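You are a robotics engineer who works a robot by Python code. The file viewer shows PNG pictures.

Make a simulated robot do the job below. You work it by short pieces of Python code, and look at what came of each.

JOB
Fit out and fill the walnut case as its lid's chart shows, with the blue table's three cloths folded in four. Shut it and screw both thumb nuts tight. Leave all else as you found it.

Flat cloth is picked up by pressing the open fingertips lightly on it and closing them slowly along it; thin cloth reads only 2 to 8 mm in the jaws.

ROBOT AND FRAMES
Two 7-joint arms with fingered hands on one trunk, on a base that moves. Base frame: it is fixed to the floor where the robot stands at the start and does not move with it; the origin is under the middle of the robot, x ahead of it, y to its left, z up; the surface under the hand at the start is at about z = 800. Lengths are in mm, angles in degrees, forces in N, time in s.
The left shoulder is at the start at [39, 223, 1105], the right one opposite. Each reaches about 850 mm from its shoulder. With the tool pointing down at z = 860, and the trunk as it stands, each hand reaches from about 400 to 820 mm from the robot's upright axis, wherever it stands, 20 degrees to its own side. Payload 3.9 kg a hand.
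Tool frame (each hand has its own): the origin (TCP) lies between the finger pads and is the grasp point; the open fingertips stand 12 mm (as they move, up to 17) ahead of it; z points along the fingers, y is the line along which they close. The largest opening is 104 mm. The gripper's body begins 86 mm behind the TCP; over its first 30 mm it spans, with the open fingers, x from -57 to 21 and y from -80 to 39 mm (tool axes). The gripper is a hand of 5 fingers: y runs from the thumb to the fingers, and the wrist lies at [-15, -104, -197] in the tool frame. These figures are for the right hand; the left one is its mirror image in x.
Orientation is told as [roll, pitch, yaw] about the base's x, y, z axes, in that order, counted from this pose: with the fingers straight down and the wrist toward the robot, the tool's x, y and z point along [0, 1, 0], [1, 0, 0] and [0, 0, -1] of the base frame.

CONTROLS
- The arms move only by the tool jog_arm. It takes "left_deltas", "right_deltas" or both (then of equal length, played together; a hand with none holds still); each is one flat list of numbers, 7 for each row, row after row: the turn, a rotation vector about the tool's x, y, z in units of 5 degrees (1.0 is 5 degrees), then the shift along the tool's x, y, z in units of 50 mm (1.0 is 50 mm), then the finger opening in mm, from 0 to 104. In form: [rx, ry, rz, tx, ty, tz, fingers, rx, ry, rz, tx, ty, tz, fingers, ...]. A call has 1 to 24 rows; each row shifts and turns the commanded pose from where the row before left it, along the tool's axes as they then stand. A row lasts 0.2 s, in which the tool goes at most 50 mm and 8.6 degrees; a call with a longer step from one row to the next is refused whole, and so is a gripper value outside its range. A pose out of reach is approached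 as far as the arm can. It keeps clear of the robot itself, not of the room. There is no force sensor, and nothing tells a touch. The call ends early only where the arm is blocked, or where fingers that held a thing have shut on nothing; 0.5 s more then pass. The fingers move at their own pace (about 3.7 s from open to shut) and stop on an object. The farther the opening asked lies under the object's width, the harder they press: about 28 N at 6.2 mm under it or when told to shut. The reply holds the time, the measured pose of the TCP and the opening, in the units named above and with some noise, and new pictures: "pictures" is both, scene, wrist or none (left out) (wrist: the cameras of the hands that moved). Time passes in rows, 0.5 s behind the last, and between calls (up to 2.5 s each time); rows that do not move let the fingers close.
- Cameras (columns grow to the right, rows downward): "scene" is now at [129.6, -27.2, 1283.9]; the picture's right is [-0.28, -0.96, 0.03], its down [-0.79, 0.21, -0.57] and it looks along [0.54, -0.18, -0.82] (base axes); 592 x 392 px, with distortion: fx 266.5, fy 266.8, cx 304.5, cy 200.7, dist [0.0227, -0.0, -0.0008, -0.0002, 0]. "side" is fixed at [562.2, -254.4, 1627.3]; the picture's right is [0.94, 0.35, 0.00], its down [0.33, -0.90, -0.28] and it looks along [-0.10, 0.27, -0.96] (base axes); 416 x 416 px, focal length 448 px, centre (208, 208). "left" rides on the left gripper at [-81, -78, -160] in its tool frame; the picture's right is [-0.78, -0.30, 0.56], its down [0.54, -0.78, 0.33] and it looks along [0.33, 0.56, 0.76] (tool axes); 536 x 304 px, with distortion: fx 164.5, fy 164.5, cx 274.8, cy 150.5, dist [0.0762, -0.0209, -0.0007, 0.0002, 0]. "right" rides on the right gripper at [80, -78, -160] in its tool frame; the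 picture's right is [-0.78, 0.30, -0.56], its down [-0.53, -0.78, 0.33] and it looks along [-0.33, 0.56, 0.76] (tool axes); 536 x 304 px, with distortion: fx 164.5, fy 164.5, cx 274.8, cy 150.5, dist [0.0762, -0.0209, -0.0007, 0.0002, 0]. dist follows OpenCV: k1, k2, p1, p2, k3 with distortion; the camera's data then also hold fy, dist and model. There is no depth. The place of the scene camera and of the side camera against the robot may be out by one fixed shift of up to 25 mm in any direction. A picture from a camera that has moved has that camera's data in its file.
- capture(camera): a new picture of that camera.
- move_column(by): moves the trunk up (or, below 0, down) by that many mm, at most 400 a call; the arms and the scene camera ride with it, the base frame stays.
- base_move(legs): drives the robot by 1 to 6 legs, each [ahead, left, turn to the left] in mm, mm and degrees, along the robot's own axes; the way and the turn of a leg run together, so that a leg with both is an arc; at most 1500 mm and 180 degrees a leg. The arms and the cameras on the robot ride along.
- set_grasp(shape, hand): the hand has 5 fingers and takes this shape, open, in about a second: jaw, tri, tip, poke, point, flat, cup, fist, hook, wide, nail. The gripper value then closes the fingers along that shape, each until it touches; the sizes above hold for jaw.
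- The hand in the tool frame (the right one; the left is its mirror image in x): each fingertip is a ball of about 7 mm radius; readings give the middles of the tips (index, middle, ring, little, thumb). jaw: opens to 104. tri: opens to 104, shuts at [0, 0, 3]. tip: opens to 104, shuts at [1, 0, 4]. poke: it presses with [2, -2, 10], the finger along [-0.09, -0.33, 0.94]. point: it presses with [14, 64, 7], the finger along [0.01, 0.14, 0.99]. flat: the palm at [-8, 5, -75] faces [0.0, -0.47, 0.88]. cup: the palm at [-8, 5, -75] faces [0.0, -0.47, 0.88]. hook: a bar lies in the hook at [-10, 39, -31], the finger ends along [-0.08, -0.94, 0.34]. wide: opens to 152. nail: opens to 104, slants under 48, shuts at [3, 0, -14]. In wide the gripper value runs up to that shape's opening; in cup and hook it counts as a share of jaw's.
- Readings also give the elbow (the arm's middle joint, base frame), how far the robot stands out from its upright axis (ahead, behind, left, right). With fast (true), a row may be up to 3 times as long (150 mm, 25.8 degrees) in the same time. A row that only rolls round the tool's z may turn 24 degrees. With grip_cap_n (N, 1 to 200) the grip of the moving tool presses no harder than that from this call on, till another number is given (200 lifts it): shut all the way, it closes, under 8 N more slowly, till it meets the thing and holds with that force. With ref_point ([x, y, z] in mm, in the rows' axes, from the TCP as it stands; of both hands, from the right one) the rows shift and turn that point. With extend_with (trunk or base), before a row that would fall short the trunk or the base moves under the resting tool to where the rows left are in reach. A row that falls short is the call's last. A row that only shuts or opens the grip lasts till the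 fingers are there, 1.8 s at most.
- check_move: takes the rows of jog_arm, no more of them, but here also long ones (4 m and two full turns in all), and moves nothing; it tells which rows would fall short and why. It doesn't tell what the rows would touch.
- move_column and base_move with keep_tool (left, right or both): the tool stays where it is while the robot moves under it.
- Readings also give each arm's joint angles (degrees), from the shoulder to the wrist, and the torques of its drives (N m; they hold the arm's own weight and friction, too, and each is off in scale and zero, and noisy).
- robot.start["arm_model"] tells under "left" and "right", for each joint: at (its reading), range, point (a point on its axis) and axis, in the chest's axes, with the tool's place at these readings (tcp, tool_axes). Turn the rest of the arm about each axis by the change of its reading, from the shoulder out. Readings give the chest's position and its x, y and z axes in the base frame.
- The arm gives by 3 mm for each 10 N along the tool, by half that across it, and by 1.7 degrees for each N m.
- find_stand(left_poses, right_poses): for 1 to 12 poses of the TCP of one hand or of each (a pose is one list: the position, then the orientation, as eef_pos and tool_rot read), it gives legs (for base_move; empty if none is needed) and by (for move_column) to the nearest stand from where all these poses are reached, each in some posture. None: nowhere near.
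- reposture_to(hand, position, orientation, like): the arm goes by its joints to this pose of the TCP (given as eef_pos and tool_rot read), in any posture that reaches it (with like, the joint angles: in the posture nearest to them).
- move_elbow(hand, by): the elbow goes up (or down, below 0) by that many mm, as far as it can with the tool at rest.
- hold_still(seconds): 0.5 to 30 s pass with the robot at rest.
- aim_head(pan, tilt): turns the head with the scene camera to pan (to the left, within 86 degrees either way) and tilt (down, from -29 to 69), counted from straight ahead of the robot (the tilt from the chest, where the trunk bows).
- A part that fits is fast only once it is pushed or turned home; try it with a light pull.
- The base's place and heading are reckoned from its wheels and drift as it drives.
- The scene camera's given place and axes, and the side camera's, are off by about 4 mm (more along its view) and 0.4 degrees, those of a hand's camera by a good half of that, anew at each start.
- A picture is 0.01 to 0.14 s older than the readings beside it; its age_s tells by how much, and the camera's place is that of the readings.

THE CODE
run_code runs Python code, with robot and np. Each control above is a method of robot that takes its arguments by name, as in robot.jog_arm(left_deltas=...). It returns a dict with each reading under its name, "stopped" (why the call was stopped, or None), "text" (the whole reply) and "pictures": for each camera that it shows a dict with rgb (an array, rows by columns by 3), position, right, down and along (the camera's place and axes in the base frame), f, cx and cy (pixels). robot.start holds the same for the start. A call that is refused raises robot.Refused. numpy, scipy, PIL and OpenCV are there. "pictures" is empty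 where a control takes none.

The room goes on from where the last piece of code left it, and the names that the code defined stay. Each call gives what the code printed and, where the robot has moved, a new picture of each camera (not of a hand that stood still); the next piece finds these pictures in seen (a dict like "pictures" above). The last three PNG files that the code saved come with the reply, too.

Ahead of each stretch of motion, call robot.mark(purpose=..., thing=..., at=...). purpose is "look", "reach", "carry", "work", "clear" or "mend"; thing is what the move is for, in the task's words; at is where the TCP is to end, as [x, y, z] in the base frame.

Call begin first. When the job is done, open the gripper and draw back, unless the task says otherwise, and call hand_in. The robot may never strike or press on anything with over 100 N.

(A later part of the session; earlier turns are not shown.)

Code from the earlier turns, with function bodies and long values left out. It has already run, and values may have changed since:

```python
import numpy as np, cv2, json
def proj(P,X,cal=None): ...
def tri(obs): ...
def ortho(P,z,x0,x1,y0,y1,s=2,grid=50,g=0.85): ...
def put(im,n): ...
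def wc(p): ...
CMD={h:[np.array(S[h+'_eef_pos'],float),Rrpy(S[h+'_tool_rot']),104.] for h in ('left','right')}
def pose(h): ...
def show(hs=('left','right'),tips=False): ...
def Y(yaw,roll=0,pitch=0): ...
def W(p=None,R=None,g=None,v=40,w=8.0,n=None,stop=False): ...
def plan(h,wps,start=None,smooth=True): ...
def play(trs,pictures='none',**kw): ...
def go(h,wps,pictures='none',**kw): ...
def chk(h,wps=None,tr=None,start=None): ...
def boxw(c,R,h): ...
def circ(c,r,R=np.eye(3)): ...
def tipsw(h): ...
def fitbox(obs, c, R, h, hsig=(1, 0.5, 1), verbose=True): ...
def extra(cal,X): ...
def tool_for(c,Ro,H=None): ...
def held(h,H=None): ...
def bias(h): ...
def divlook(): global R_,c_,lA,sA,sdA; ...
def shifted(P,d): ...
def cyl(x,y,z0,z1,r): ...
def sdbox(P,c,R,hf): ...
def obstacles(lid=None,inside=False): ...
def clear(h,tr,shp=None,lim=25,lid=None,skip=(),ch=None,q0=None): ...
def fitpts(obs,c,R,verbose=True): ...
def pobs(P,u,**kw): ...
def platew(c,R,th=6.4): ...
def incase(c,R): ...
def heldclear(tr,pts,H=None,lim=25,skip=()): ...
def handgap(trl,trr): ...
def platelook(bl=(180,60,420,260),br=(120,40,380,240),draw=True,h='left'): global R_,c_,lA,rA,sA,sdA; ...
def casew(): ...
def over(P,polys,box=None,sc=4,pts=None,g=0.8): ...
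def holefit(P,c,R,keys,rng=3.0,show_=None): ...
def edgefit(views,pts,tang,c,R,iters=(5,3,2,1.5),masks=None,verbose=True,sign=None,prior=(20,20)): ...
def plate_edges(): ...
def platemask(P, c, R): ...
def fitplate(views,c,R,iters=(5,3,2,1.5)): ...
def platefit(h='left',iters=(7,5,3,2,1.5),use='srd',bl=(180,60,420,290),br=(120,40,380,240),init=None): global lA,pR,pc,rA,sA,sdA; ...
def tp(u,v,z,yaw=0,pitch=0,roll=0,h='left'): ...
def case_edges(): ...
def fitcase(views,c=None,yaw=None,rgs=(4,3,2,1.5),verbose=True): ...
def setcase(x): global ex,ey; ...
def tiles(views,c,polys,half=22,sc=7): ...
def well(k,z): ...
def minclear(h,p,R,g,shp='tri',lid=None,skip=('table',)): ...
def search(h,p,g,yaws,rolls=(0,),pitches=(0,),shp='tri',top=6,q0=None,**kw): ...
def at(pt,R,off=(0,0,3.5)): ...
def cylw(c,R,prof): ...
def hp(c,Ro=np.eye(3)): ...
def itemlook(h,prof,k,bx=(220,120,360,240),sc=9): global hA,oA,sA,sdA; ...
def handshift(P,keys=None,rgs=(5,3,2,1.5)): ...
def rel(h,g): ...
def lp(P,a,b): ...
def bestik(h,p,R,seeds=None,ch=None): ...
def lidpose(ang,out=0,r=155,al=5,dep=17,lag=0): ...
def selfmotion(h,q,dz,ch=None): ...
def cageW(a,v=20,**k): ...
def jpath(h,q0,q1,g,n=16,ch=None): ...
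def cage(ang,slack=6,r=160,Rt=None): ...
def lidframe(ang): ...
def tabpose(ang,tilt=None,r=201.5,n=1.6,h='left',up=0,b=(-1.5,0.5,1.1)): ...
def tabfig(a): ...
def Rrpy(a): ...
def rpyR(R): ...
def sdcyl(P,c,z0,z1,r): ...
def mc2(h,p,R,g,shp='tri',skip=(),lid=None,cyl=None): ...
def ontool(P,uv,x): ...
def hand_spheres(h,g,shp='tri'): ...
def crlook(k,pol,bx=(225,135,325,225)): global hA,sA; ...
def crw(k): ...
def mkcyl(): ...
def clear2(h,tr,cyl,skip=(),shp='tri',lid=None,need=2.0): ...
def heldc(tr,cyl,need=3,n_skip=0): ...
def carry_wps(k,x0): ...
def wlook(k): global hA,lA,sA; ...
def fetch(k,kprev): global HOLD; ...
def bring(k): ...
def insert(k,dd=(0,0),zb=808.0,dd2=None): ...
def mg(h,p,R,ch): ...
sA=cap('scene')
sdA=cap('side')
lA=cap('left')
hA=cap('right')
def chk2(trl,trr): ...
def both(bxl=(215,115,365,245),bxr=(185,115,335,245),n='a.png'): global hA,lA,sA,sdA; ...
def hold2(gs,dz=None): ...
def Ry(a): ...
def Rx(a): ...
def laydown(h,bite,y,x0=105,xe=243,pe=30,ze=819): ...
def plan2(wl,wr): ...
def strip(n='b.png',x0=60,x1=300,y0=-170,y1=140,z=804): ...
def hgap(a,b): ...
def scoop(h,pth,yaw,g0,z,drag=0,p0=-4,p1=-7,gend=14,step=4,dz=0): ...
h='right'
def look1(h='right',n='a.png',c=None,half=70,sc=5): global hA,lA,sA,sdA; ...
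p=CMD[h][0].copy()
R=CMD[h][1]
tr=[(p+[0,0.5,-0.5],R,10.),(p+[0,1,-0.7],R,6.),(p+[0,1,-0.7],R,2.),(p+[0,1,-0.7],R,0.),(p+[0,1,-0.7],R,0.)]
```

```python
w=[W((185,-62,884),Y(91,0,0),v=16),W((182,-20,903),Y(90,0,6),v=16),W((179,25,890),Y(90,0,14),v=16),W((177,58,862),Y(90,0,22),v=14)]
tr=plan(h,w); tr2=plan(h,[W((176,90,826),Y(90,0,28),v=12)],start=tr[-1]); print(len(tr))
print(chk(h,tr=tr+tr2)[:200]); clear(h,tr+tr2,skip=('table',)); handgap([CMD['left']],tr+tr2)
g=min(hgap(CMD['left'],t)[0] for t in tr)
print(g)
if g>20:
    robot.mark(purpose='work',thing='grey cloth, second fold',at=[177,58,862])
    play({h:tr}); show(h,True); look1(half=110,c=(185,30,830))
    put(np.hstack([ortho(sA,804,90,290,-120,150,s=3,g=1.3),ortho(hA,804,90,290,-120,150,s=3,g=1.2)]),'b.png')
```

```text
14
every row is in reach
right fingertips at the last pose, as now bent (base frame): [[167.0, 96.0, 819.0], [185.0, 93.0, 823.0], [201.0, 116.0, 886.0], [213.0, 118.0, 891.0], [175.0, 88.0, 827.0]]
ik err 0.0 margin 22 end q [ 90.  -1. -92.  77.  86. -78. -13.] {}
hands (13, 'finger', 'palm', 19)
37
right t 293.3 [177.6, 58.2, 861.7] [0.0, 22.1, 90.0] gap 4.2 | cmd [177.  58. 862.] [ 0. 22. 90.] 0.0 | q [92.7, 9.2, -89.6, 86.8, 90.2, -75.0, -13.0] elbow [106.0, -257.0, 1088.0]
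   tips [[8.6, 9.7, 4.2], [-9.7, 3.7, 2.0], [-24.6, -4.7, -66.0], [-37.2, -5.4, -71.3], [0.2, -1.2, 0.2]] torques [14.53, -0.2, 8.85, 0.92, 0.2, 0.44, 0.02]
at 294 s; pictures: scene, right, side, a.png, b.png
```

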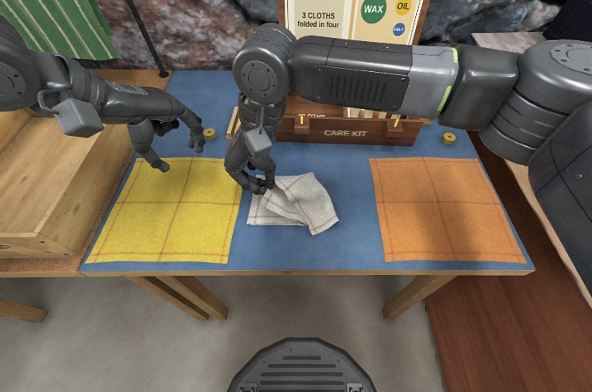

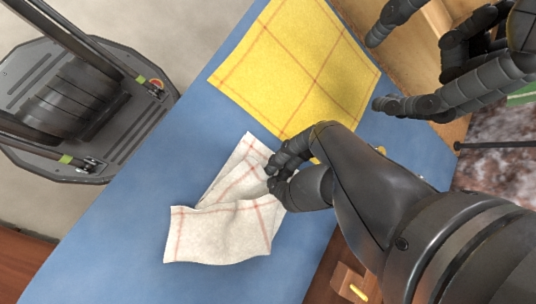

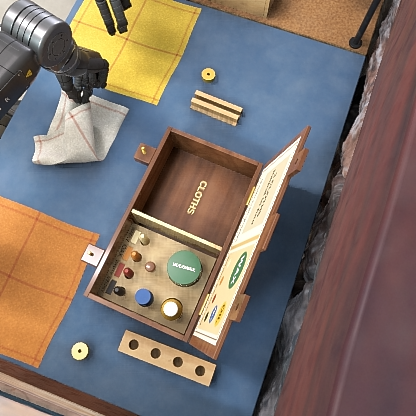

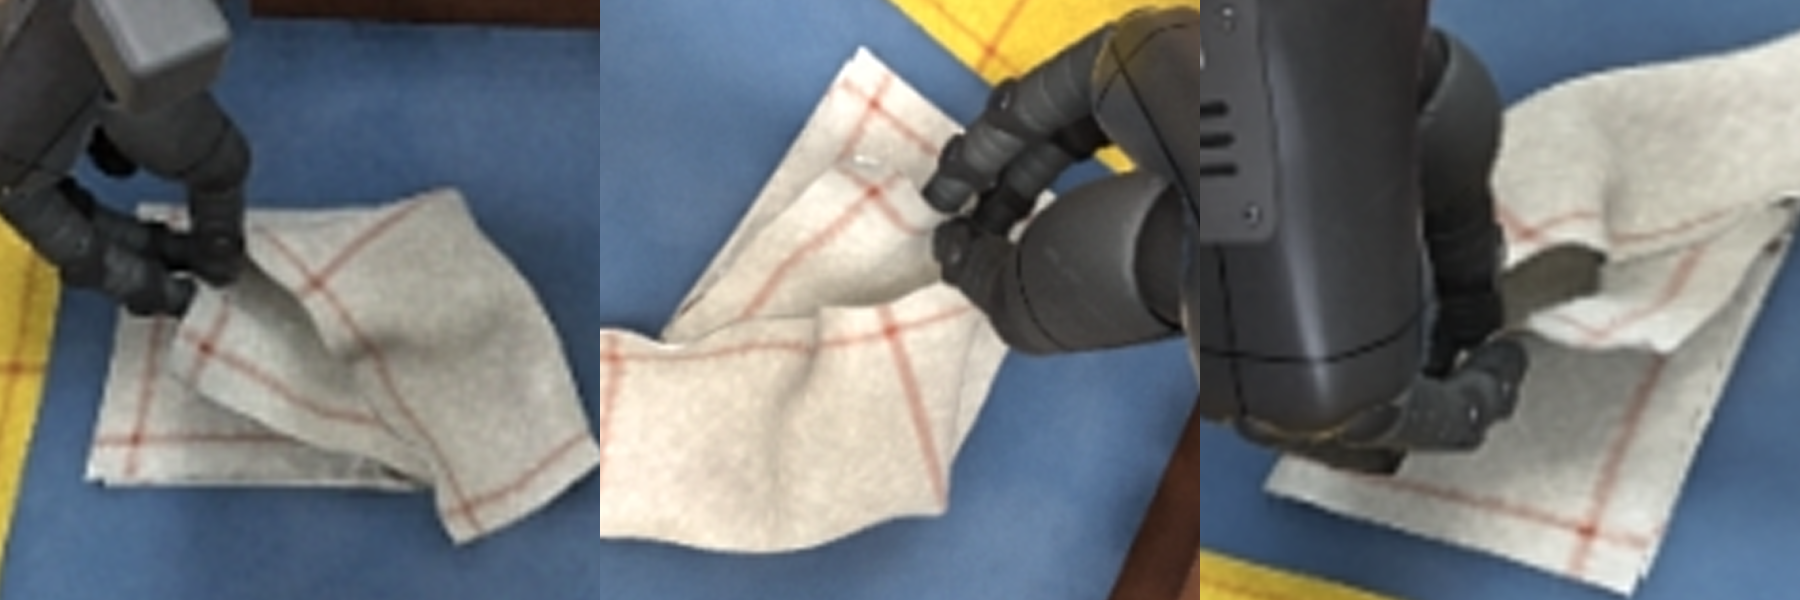

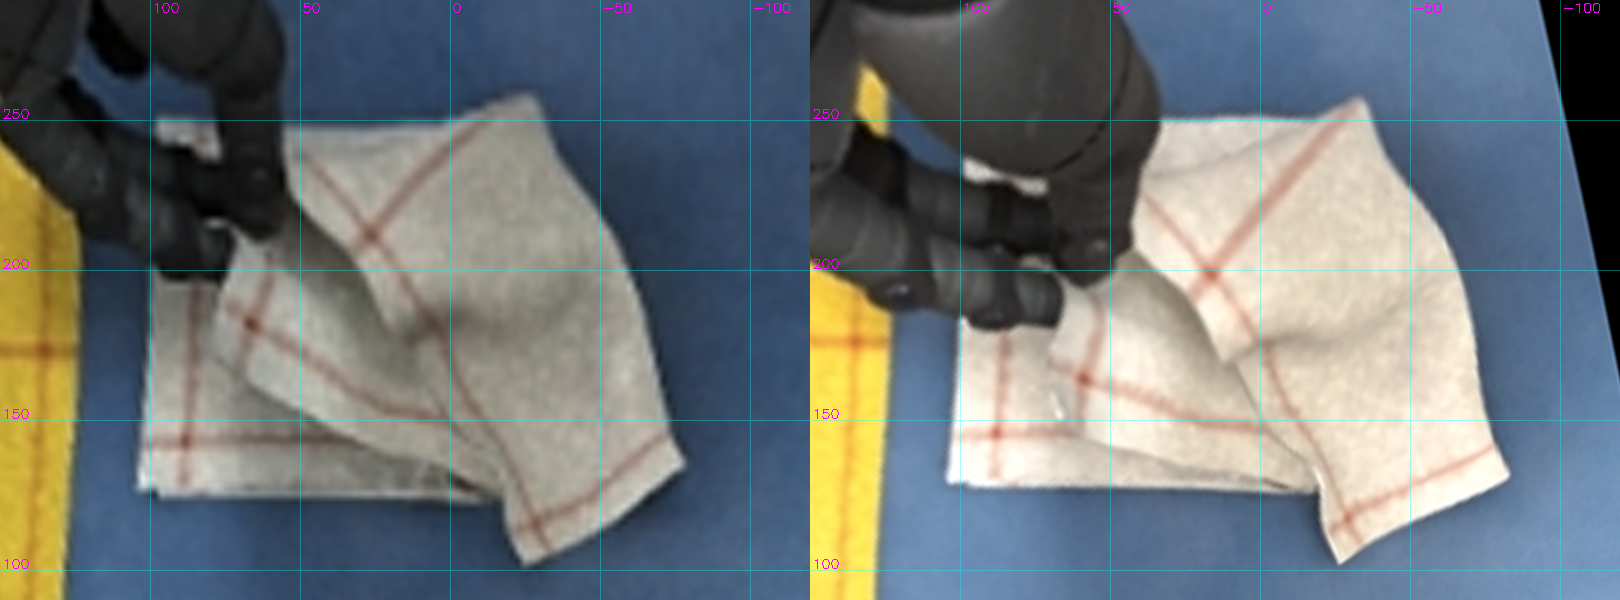

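```python
w=[W((179,82,838),Y(90,0,22),v=12),W((180,95,821),Y(90,0,20),v=10,stop=True)]
tr=plan(h,w); pe=tr[-1][0]; Re=tr[-1][1]
tr+=[(pe,Re,6.),(pe+[0,1,1],Re,12.),(pe+[0,3,5],Re,17.),(pe+[0,4,14],Re,20.)]
tr+=plan(h,[W((185,85,860),Y(85,0,12),28,v=16),W((190,40,885),Y(65,0,3),42,v=20)],start=tr[-1])
print(chk(h,tr=tr)[:100]); clear(h,tr,skip=('table',)); handgap([CMD['left']],tr)
if min(hgap(CMD['left'],t)[0] for t in tr)>10:
    robot.mark(purpose='mend',thing='grey cloth, inner layer of the second fold',at=[180,95,821])
    play({h:tr}); show(h,True); look1(half=110,c=(185,30,810))
    put(np.hstack([ortho(sA,806,90,290,-120,150,s=3,g=1.3),ortho(hA,806,90,290,-120,150,s=3,g=1.2)]),'b.png')
```

```text
every row is in reach
right fingertips at the last pose, as now bent (base frame): [[186.0, 51.0, 88
ik err 0.0 margin 26 end q [ 90.  25. -86. 104.  76. -60.  15.] {}
hands (10, 'finger', 'palm', 10)
at 297 s; pictures: scene, side
```

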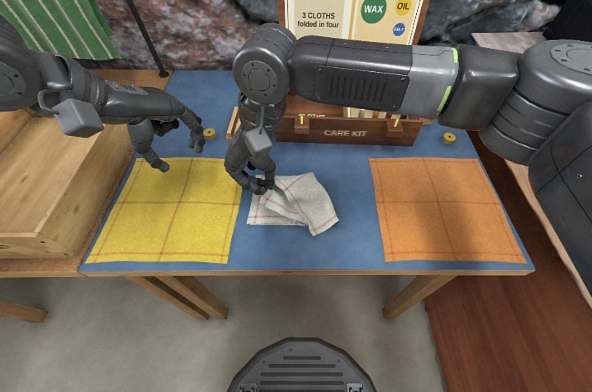

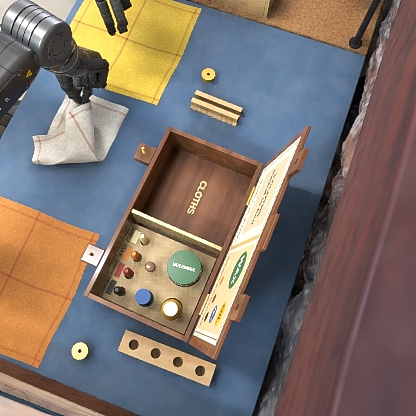

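```python
trl=plan('left',[W((185,255,925),Y(-35),46,v=18)])
handgap(trl,tr); clear('left',trl,skip=('table',))
if min(hgap(trl[min(i,len(trl)-1)],t)[0] for i,t in enumerate(tr))>20:
    robot.mark(purpose='mend',thing='grey cloth, inner layer of the second fold',at=[180,95,821])
    play({h:tr,'left':trl}); show(h,True); look1(half=110,c=(185,30,810))
    put(np.hstack([ortho(sA,806,90,290,-120,150,s=3,g=1.3),ortho(hA,806,90,290,-120,150,s=3,g=1.2)]),'b.png')
```

```text
hands (40, 'finger', 'palm', 0)
ik err 0.0 margin 22 end q [ 73.  73. -60. 122.  80. -64.  13.] {}
right t 301.3 [190.2, 39.8, 884.8] [0.1, 3.2, 65.1] gap 40.3 | cmd [190.  40. 885.] [ 0.  3. 65.] 42.0 | q [90.1, 25.0, -86.0, 103.9, 76.8, -59.8, 15.5] elbow [84.0, -345.0, 1076.0]
   tips [[8.7, 28.1, 3.6], [-8.9, 27.9, 4.6], [-24.3, -7.3, -55.1], [-36.5, -8.7, -61.7], [0.1, -30.0, 3.1]] torques [13.87, -0.54, 9.29, 0.5, 0.03, 0.67, -0.08]
at 301 s; pictures: scene, right, left, side, a.png, b.png
```

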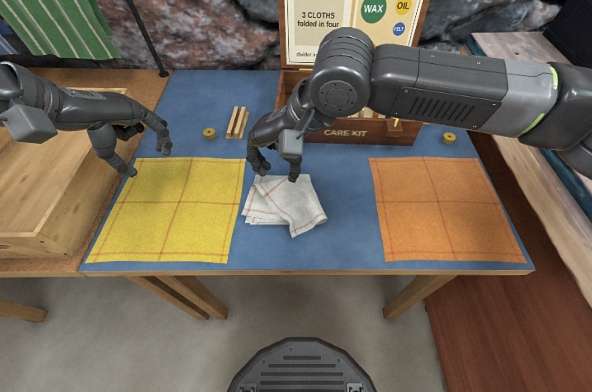

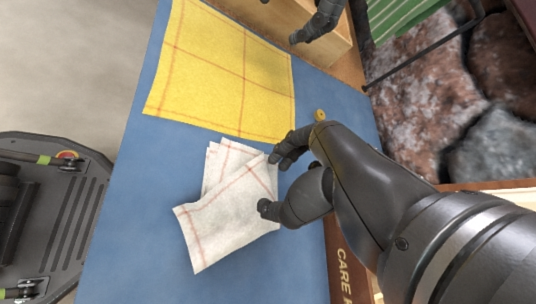

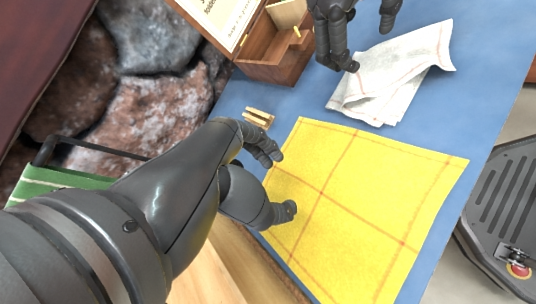

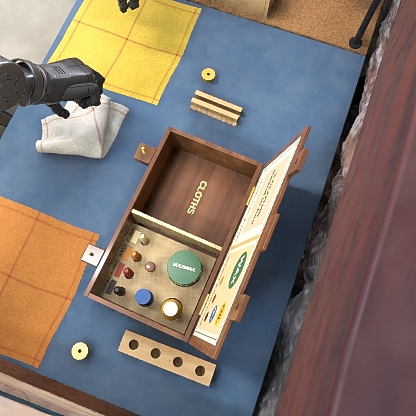

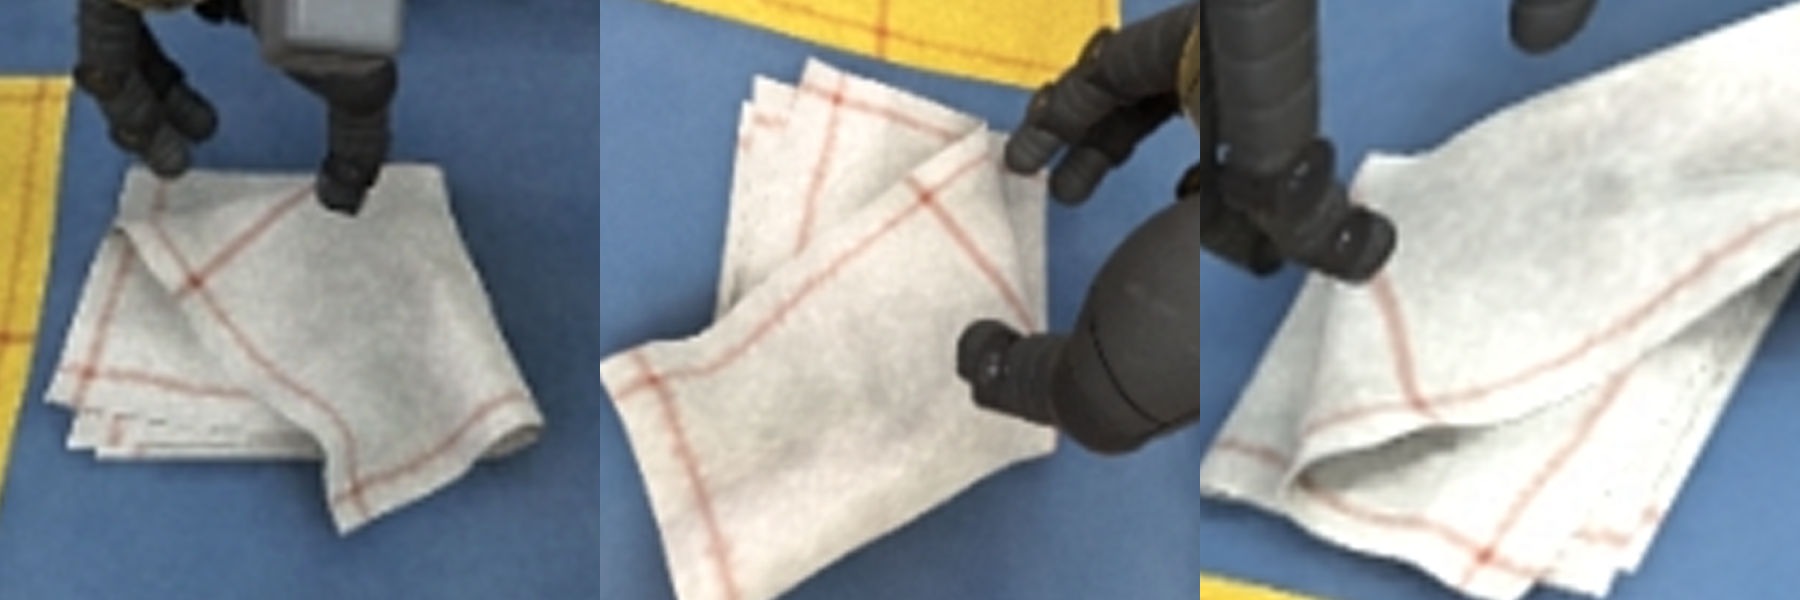

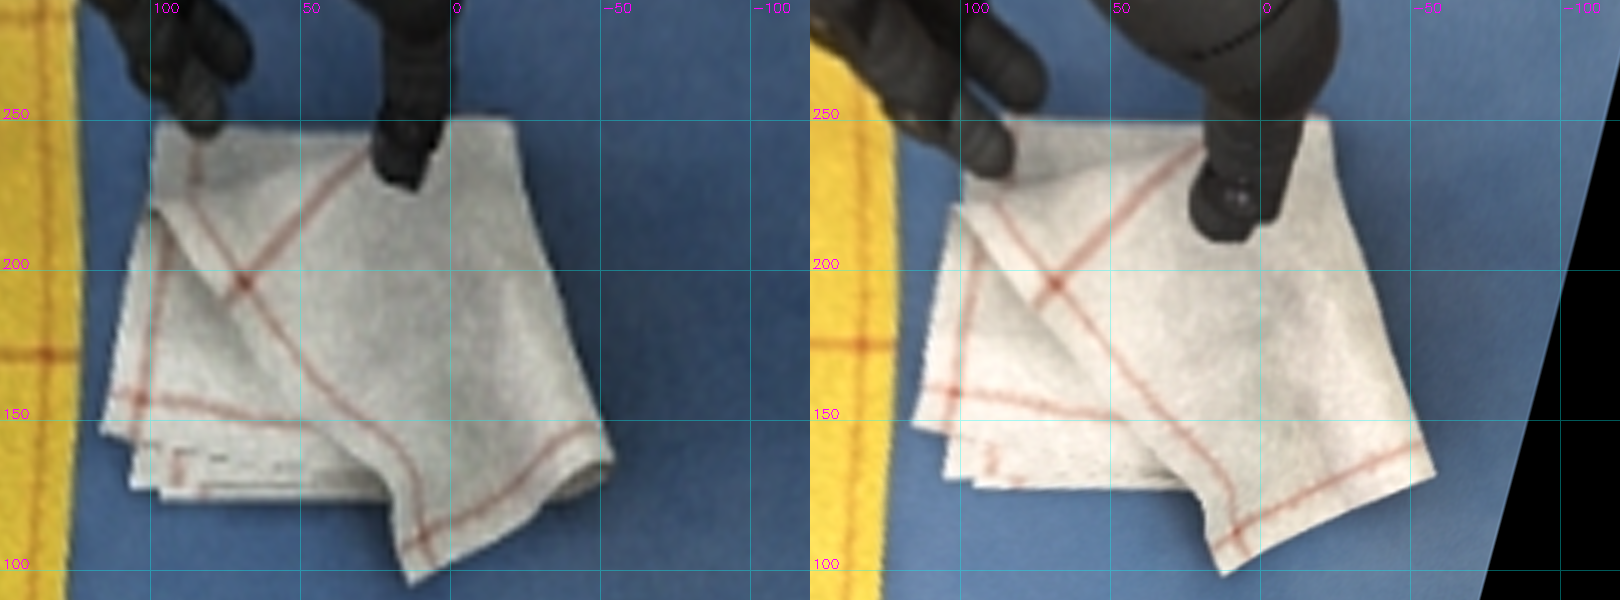

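```python
def tripts(views,guess,z=808):
    return tri([(P,proj(P,[[g[0],g[1],z]])[0]) for P,g in zip(views,guess)])
put(np.hstack([ortho(P,808,80,270,-70,130,s=3,g=1.3) for P in (sA,lA,sdA)]),'c.png')
trr=plan('right',[W((190,-145,900),Y(75),46,v=32)])
sL=(np.array([178,24.5,830.]),Y(-44,0,-2.2),42.)
trl=plan('left',[W((182,120,890),Y(-40),44,v=26),W(sL[0]+[0,8,16],sL[1],42,v=26),W(sL[0],sL[1],42,v=10)])
handgap(trl,trr); clear('left',trl,skip=('table',)); clear('right',trr,skip=('table',))
print(hgap((np.array([202,44,825.]),Y(-90),0),trr[-1]), mg('left',(202,44,825.),Y(-90),None))
if min(hgap(t,trr[min(i,len(trr)-1)])[0] for i,t in enumerate(trl))>20:
    robot.mark(purpose='mend',thing='grey cloth, outer layer of the second fold',at=[178,24.5,830])
    play({'left':trl,'right':trr}); show(); look1('left',half=90,c=(180,30,810))
    put(np.hstack([ortho(P,808,80,270,-70,130,s=3,g=1.3) for P in (sA,lA,hA)]),'b.png')
```

```text
hands (80, 'finger', 'finger', 12)
ik err 0.0 margin 19 end q [ 67.  36. -73. 119.  47. -68.  36.] {}
ik err 0.0 margin 34 end q [ 86.  55. -79. 109. 101. -60. -25.] {}
(98, 'finger', 'finger') 48
left t 305.1 [177.5, 24.3, 830.8] [0.0, -2.4, -43.9] gap 42.5 | cmd [178.   24.5 830. ] [ -0.   -2.2 -44. ] 42.0 | q [66.6, 36.6, -72.2, 119.9, 46.8, -68.0, 36.3] elbow [24.0, 402.0, 975.0]
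right t 305.1 [190.0, -145.6, 900.0] [0.2, -0.1, 74.8] gap 44.7 | cmd [ 190. -145.  900.] [ 0.  0. 75.] 46.0 | q [85.9, 54.9, -78.3, 109.5, 100.2, -60.8, -24.3] elbow [-19.0, -481.0, 1073.0]
at 305 s; pictures: scene, right, left, side, c.png, a.png, b.png
```

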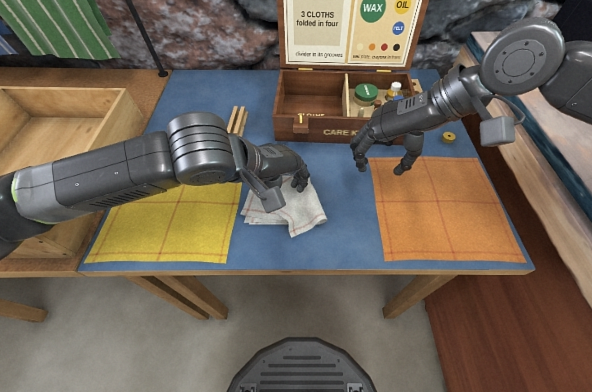

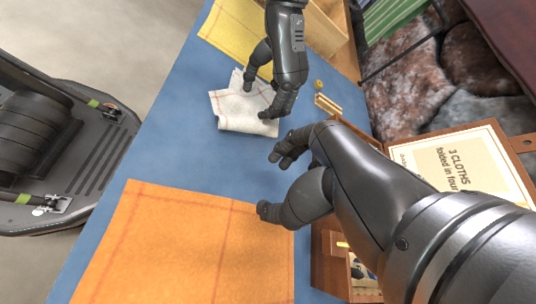

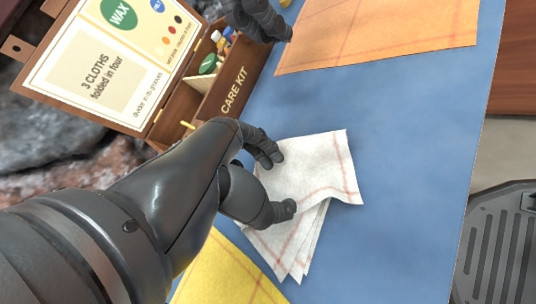

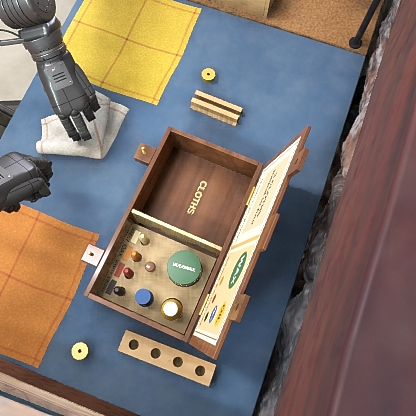

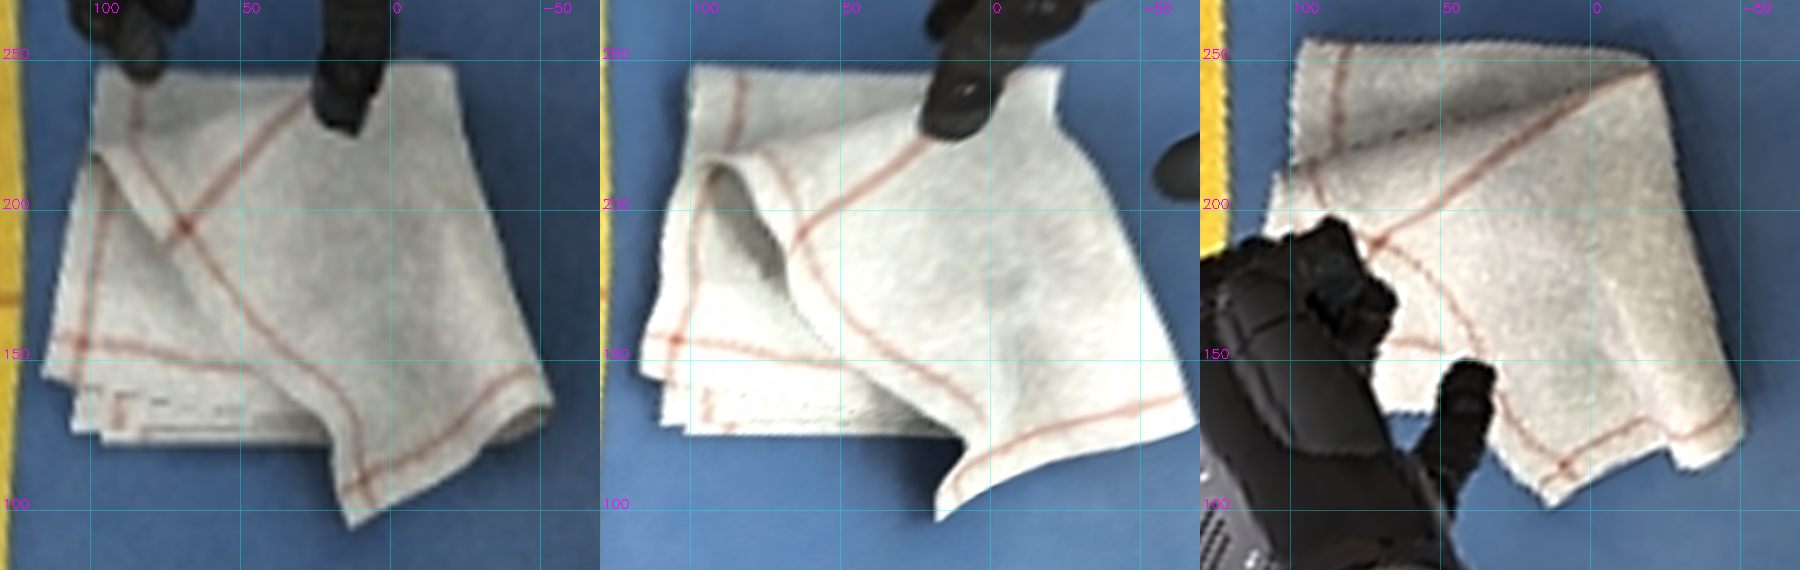

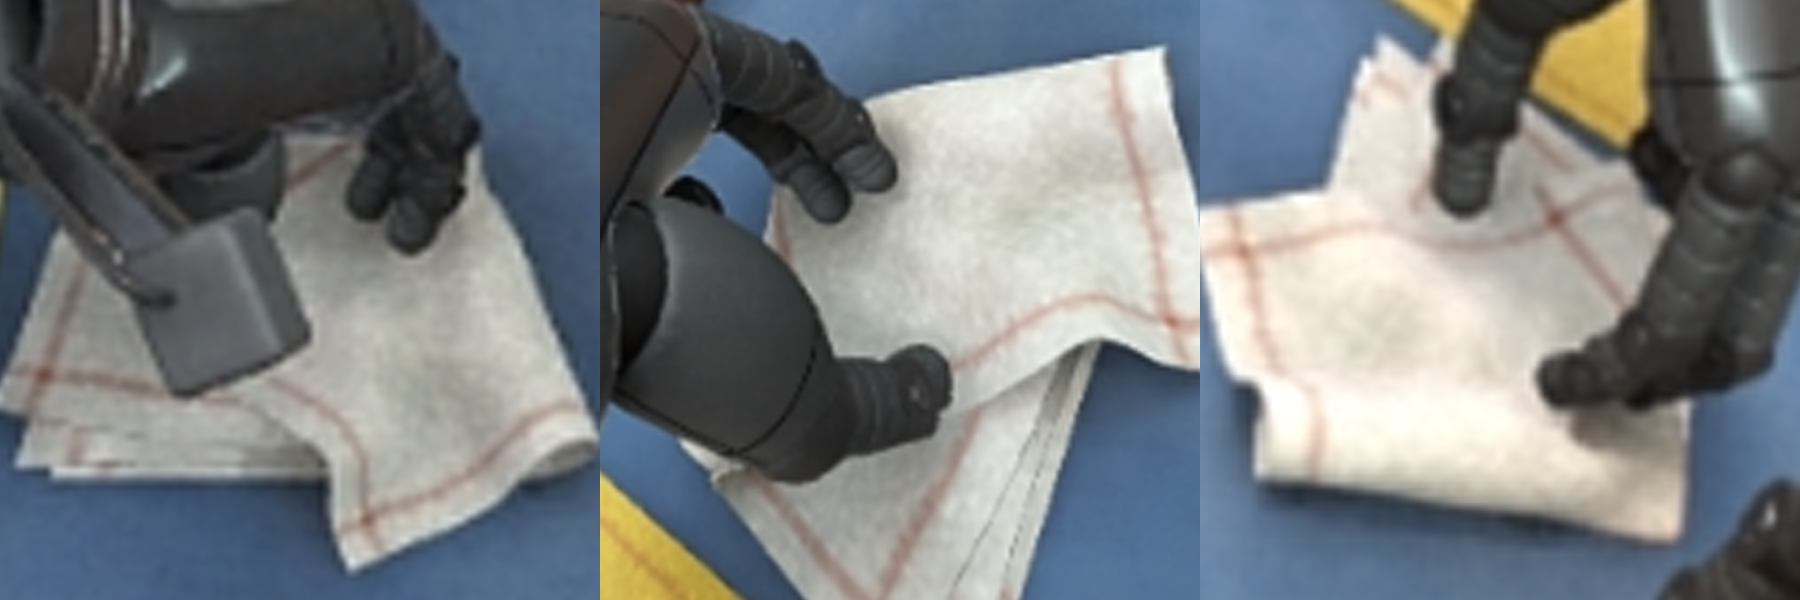

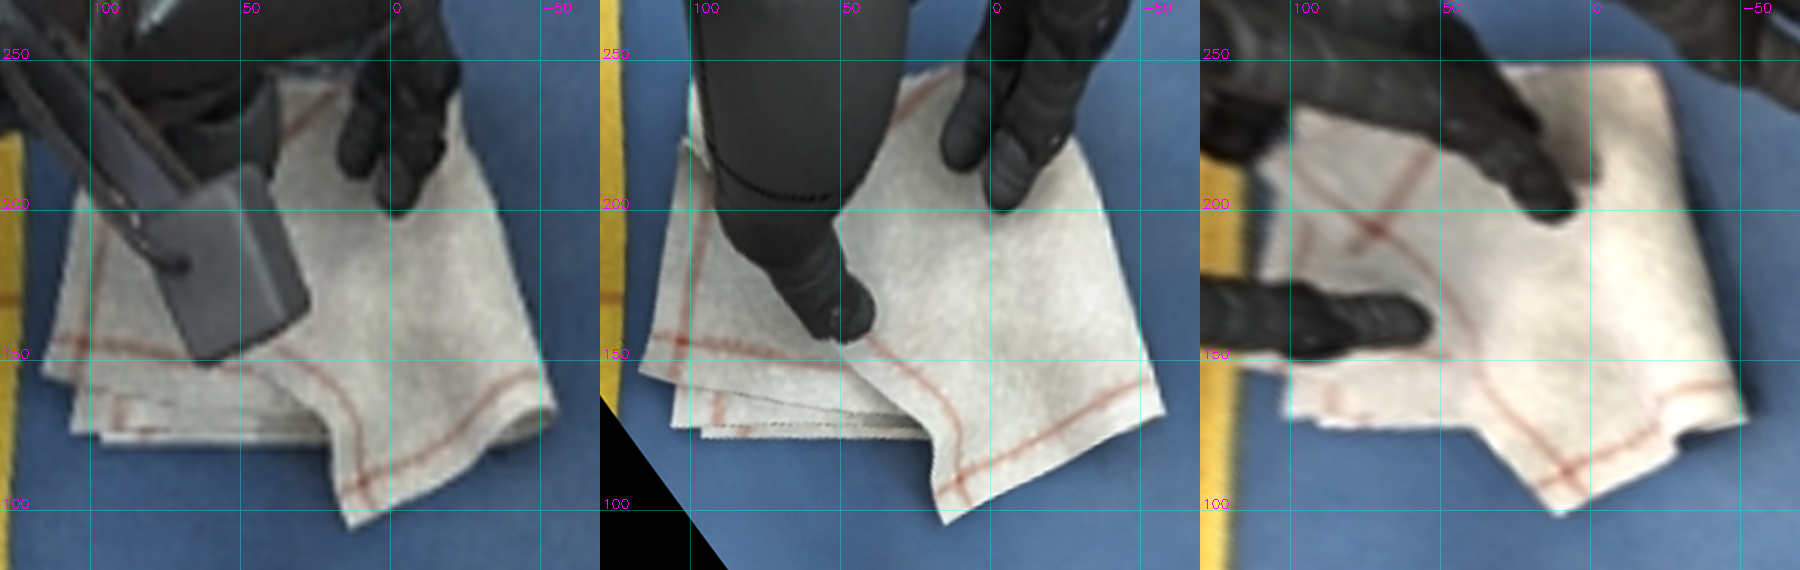

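```python
h='left'
def touch(h,xy,R,z0,zmin,g,step=1.0,thr=0.6,pre=None):
    tr=plan(h,(pre or [])+[W((xy[0],xy[1],z0),R,g,v=5)]); play({h:tr}); b=pose(h)[0][2]-z0; z=z0; out=[(z0,round(b,1))]
    while z>zmin:
        z-=step; play({h:[(np.array([xy[0],xy[1],z]),R,g)]}); d=pose(h)[0][2]-z; out.append((z,round(d,1)))
        if d-b>thr: break
    print(out); return z
robot.mark(purpose='mend',thing='grey cloth, outer layer of the second fold',at=[180,22.5,816])
z=touch(h,(180,22.5),Y(-44,0,-2.2),819,814,42.,step=1.25)
show(h,True); print(tipsw(h)); look1('left',half=70,c=(180,25,810))
```

```text
[(819, np.float64(1.2)), (817.75, np.float64(0.5)), (816.5, np.float64(0.7)), (815.25, np.float64(1.2)), (814.0, np.float64(2.0))]
left t 308.7 [179.1, 22.1, 816.0] [0.0, -2.3, -43.9] gap 41.7 | cmd [180.   22.5 814. ] [ -0.   -2.2 -44. ] 42.0 | q [65.0, 36.1, -73.0, 118.6, 44.9, -66.7, 36.0] elbow [22.0, 399.0, 968.0]
   tips [[-9.5, 27.9, 3.3], [9.1, 27.9, 4.0], [25.4, -7.5, -55.1], [36.9, -7.9, -62.1], [-0.2, -28.8, 3.0]] torques [12.45, 1.41, 5.69, 2.22, -0.34, 0.5, 0.04]
[[192.7  -4.2 813.8]
 [205.6   9.2 813.1]
 [189.7  47.1 870.8]
 [197.2  55.9 877.7]
 [158.3  41.8 811.8]]
at 309 s; pictures: scene, left, side, a.png
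```

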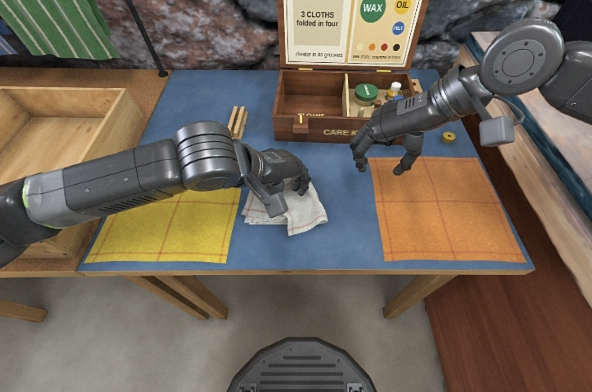

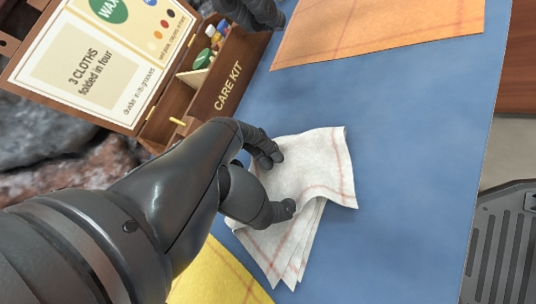

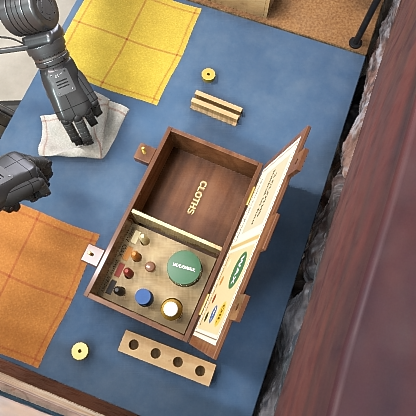

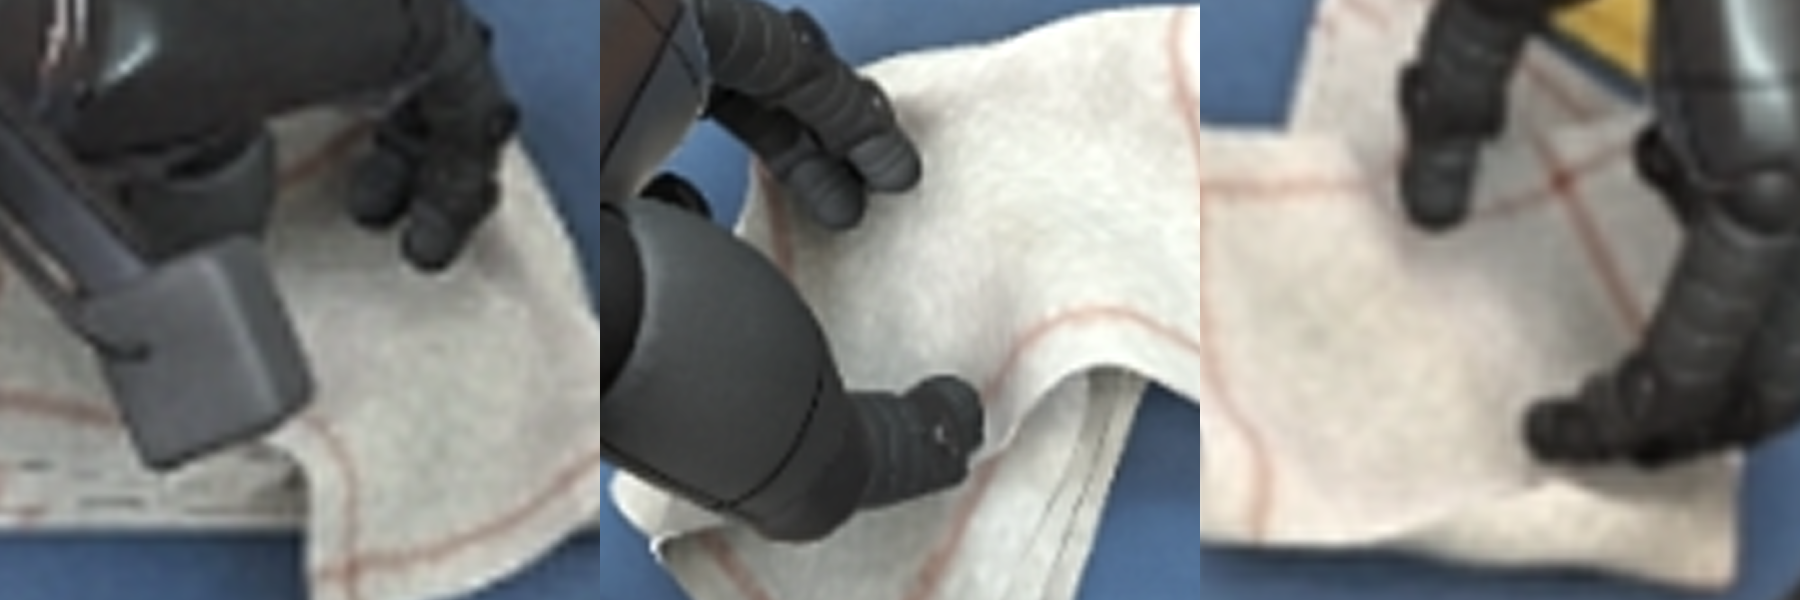

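```python
p=np.array([180,22.5,814.6])
tr=[(p,Y(-44,0,-1.0-1.5*i/7),g) for i,g in enumerate([42.,38,34,30,26,22,18,14])]
play({h:tr},grip_cap_n=10); show(h,True); print(tipsw(h)); look1('left',half=70,c=(180,25,810))
```

```text
left t 310.8 [180.0, 22.5, 815.8] [0.0, -2.9, -43.9] gap 14.0 | cmd [180.   22.5 814.6] [ -0.   -2.5 -44. ] 14 | q [65.3, 36.5, -73.7, 118.6, 44.6, -65.6, 36.4] elbow [21.0, 401.0, 970.0]
   tips [[-8.1, 10.3, 1.7], [8.6, 9.9, 1.9], [25.1, -3.9, -66.2], [37.9, -5.0, -69.0], [-0.9, -5.0, -0.3]] torques [12.54, 2.07, 5.92, 2.77, -0.29, 0.59, -0.01]
[[181.9   9.5 814.6]
 [193.2  21.8 814.4]
 [192.2  45.6 881.7]
 [200.2  55.7 884.5]
 [175.8  25.3 815.8]]
at 311 s; pictures: scene, left, side, a.png
```

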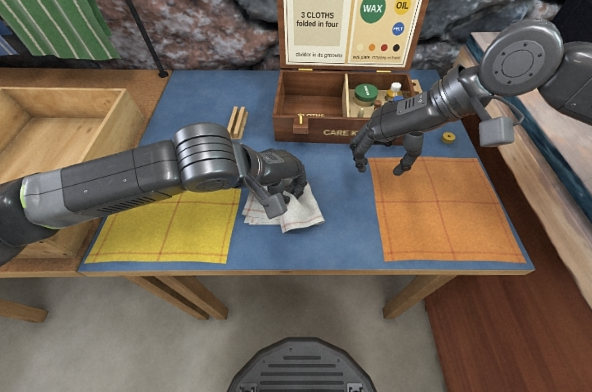

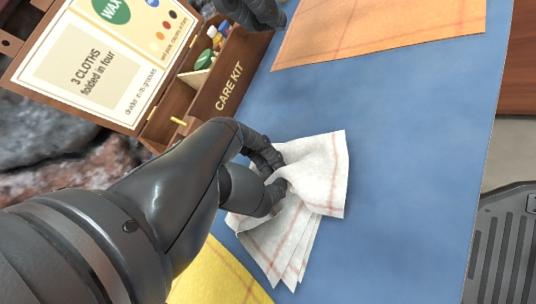

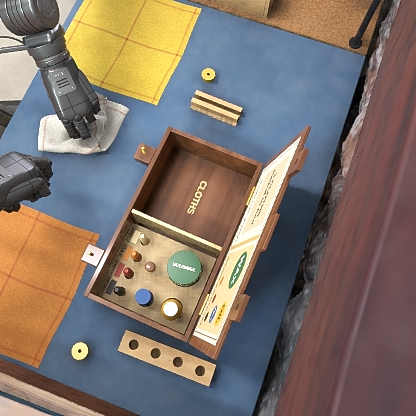

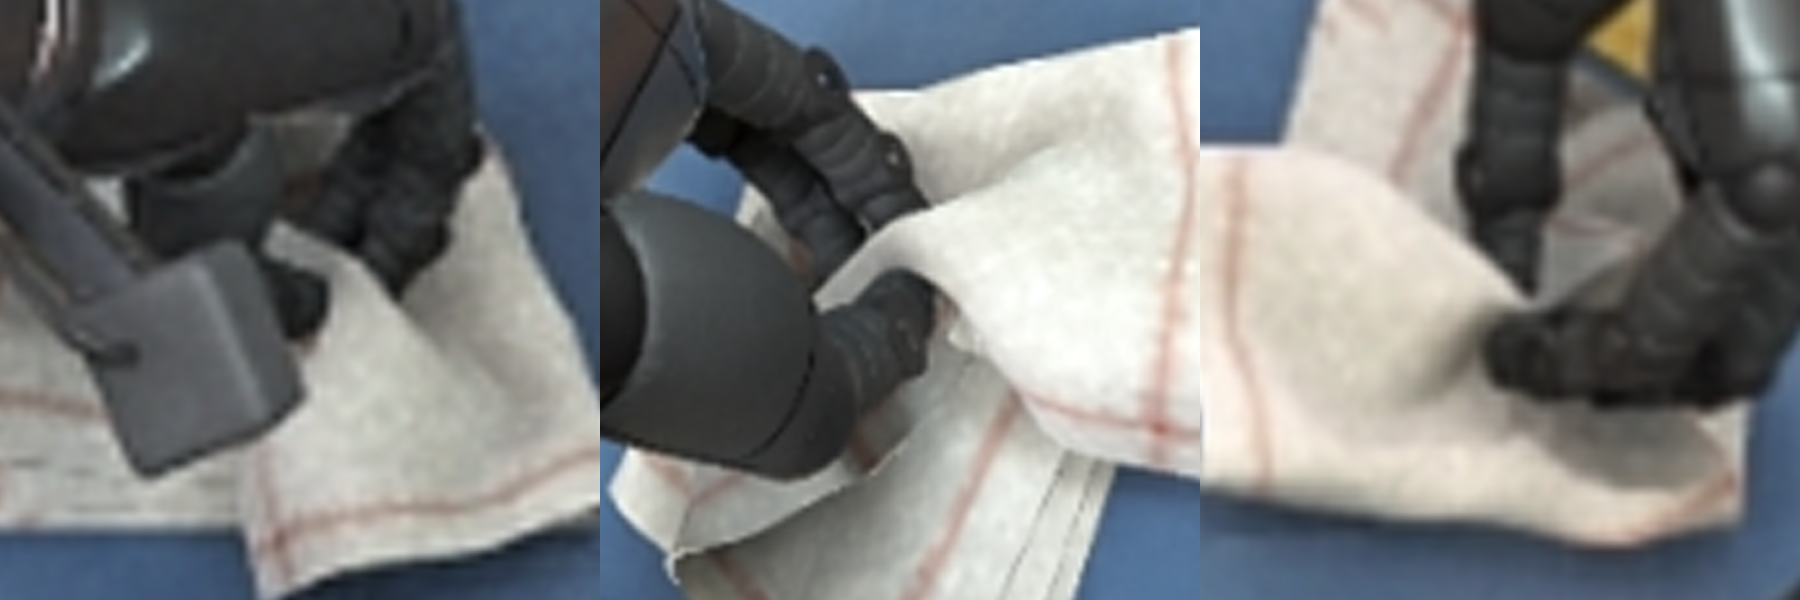

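```python
R=CMD[h][1]
tr=[(p,R,8.),(p,R,3.),(p+[0,0,1],R,0.)]
tr+=plan(h,[W(p+[2,2,14],Y(-46,0,-2),0,v=7),W((198,40,845),Y(-72,0,0),0,v=10,w=7),W((204,47,838),Y(-90,0,0),0,v=8,w=7)],start=tr[-1])
clear(h,tr,skip=('table',)); handgap(tr,[CMD['right']])
play({h:tr},grip_cap_n=10); show(h,True); look1('left',half=100,c=(190,35,815))
put(np.hstack([ortho(P,808,80,280,-70,130,s=3,g=1.3) for P in (sA,lA,sdA)]),'b.png')
```

```text
ik err 0.0 margin 26 end q [ 74.  36. -73.  97.  94. -65. -36.] {'crate': (21.5, 'elbow', 0)}
hands (81, 'finger', 'finger', 4)
left t 313.8 [203.8, 47.4, 839.5] [0.1, -0.5, -90.1] gap 6.0 | cmd [204.  47. 838.] [  0.   0. -90.] 0.0 | q [73.7, 35.9, -71.6, 97.4, 93.7, -65.5, -35.7] elbow [40.0, 398.0, 1006.0]
   tips [[-8.3, 8.5, 3.6], [8.9, 8.3, 3.5], [25.1, -3.9, -66.2], [37.9, -5.0, -69.0], [-1.7, -6.3, 0.7]] torques [14.42, 1.26, 6.56, 1.84, 0.48, 0.56, 0.02]
at 314 s; pictures: scene, left, side, a.png, b.png
```

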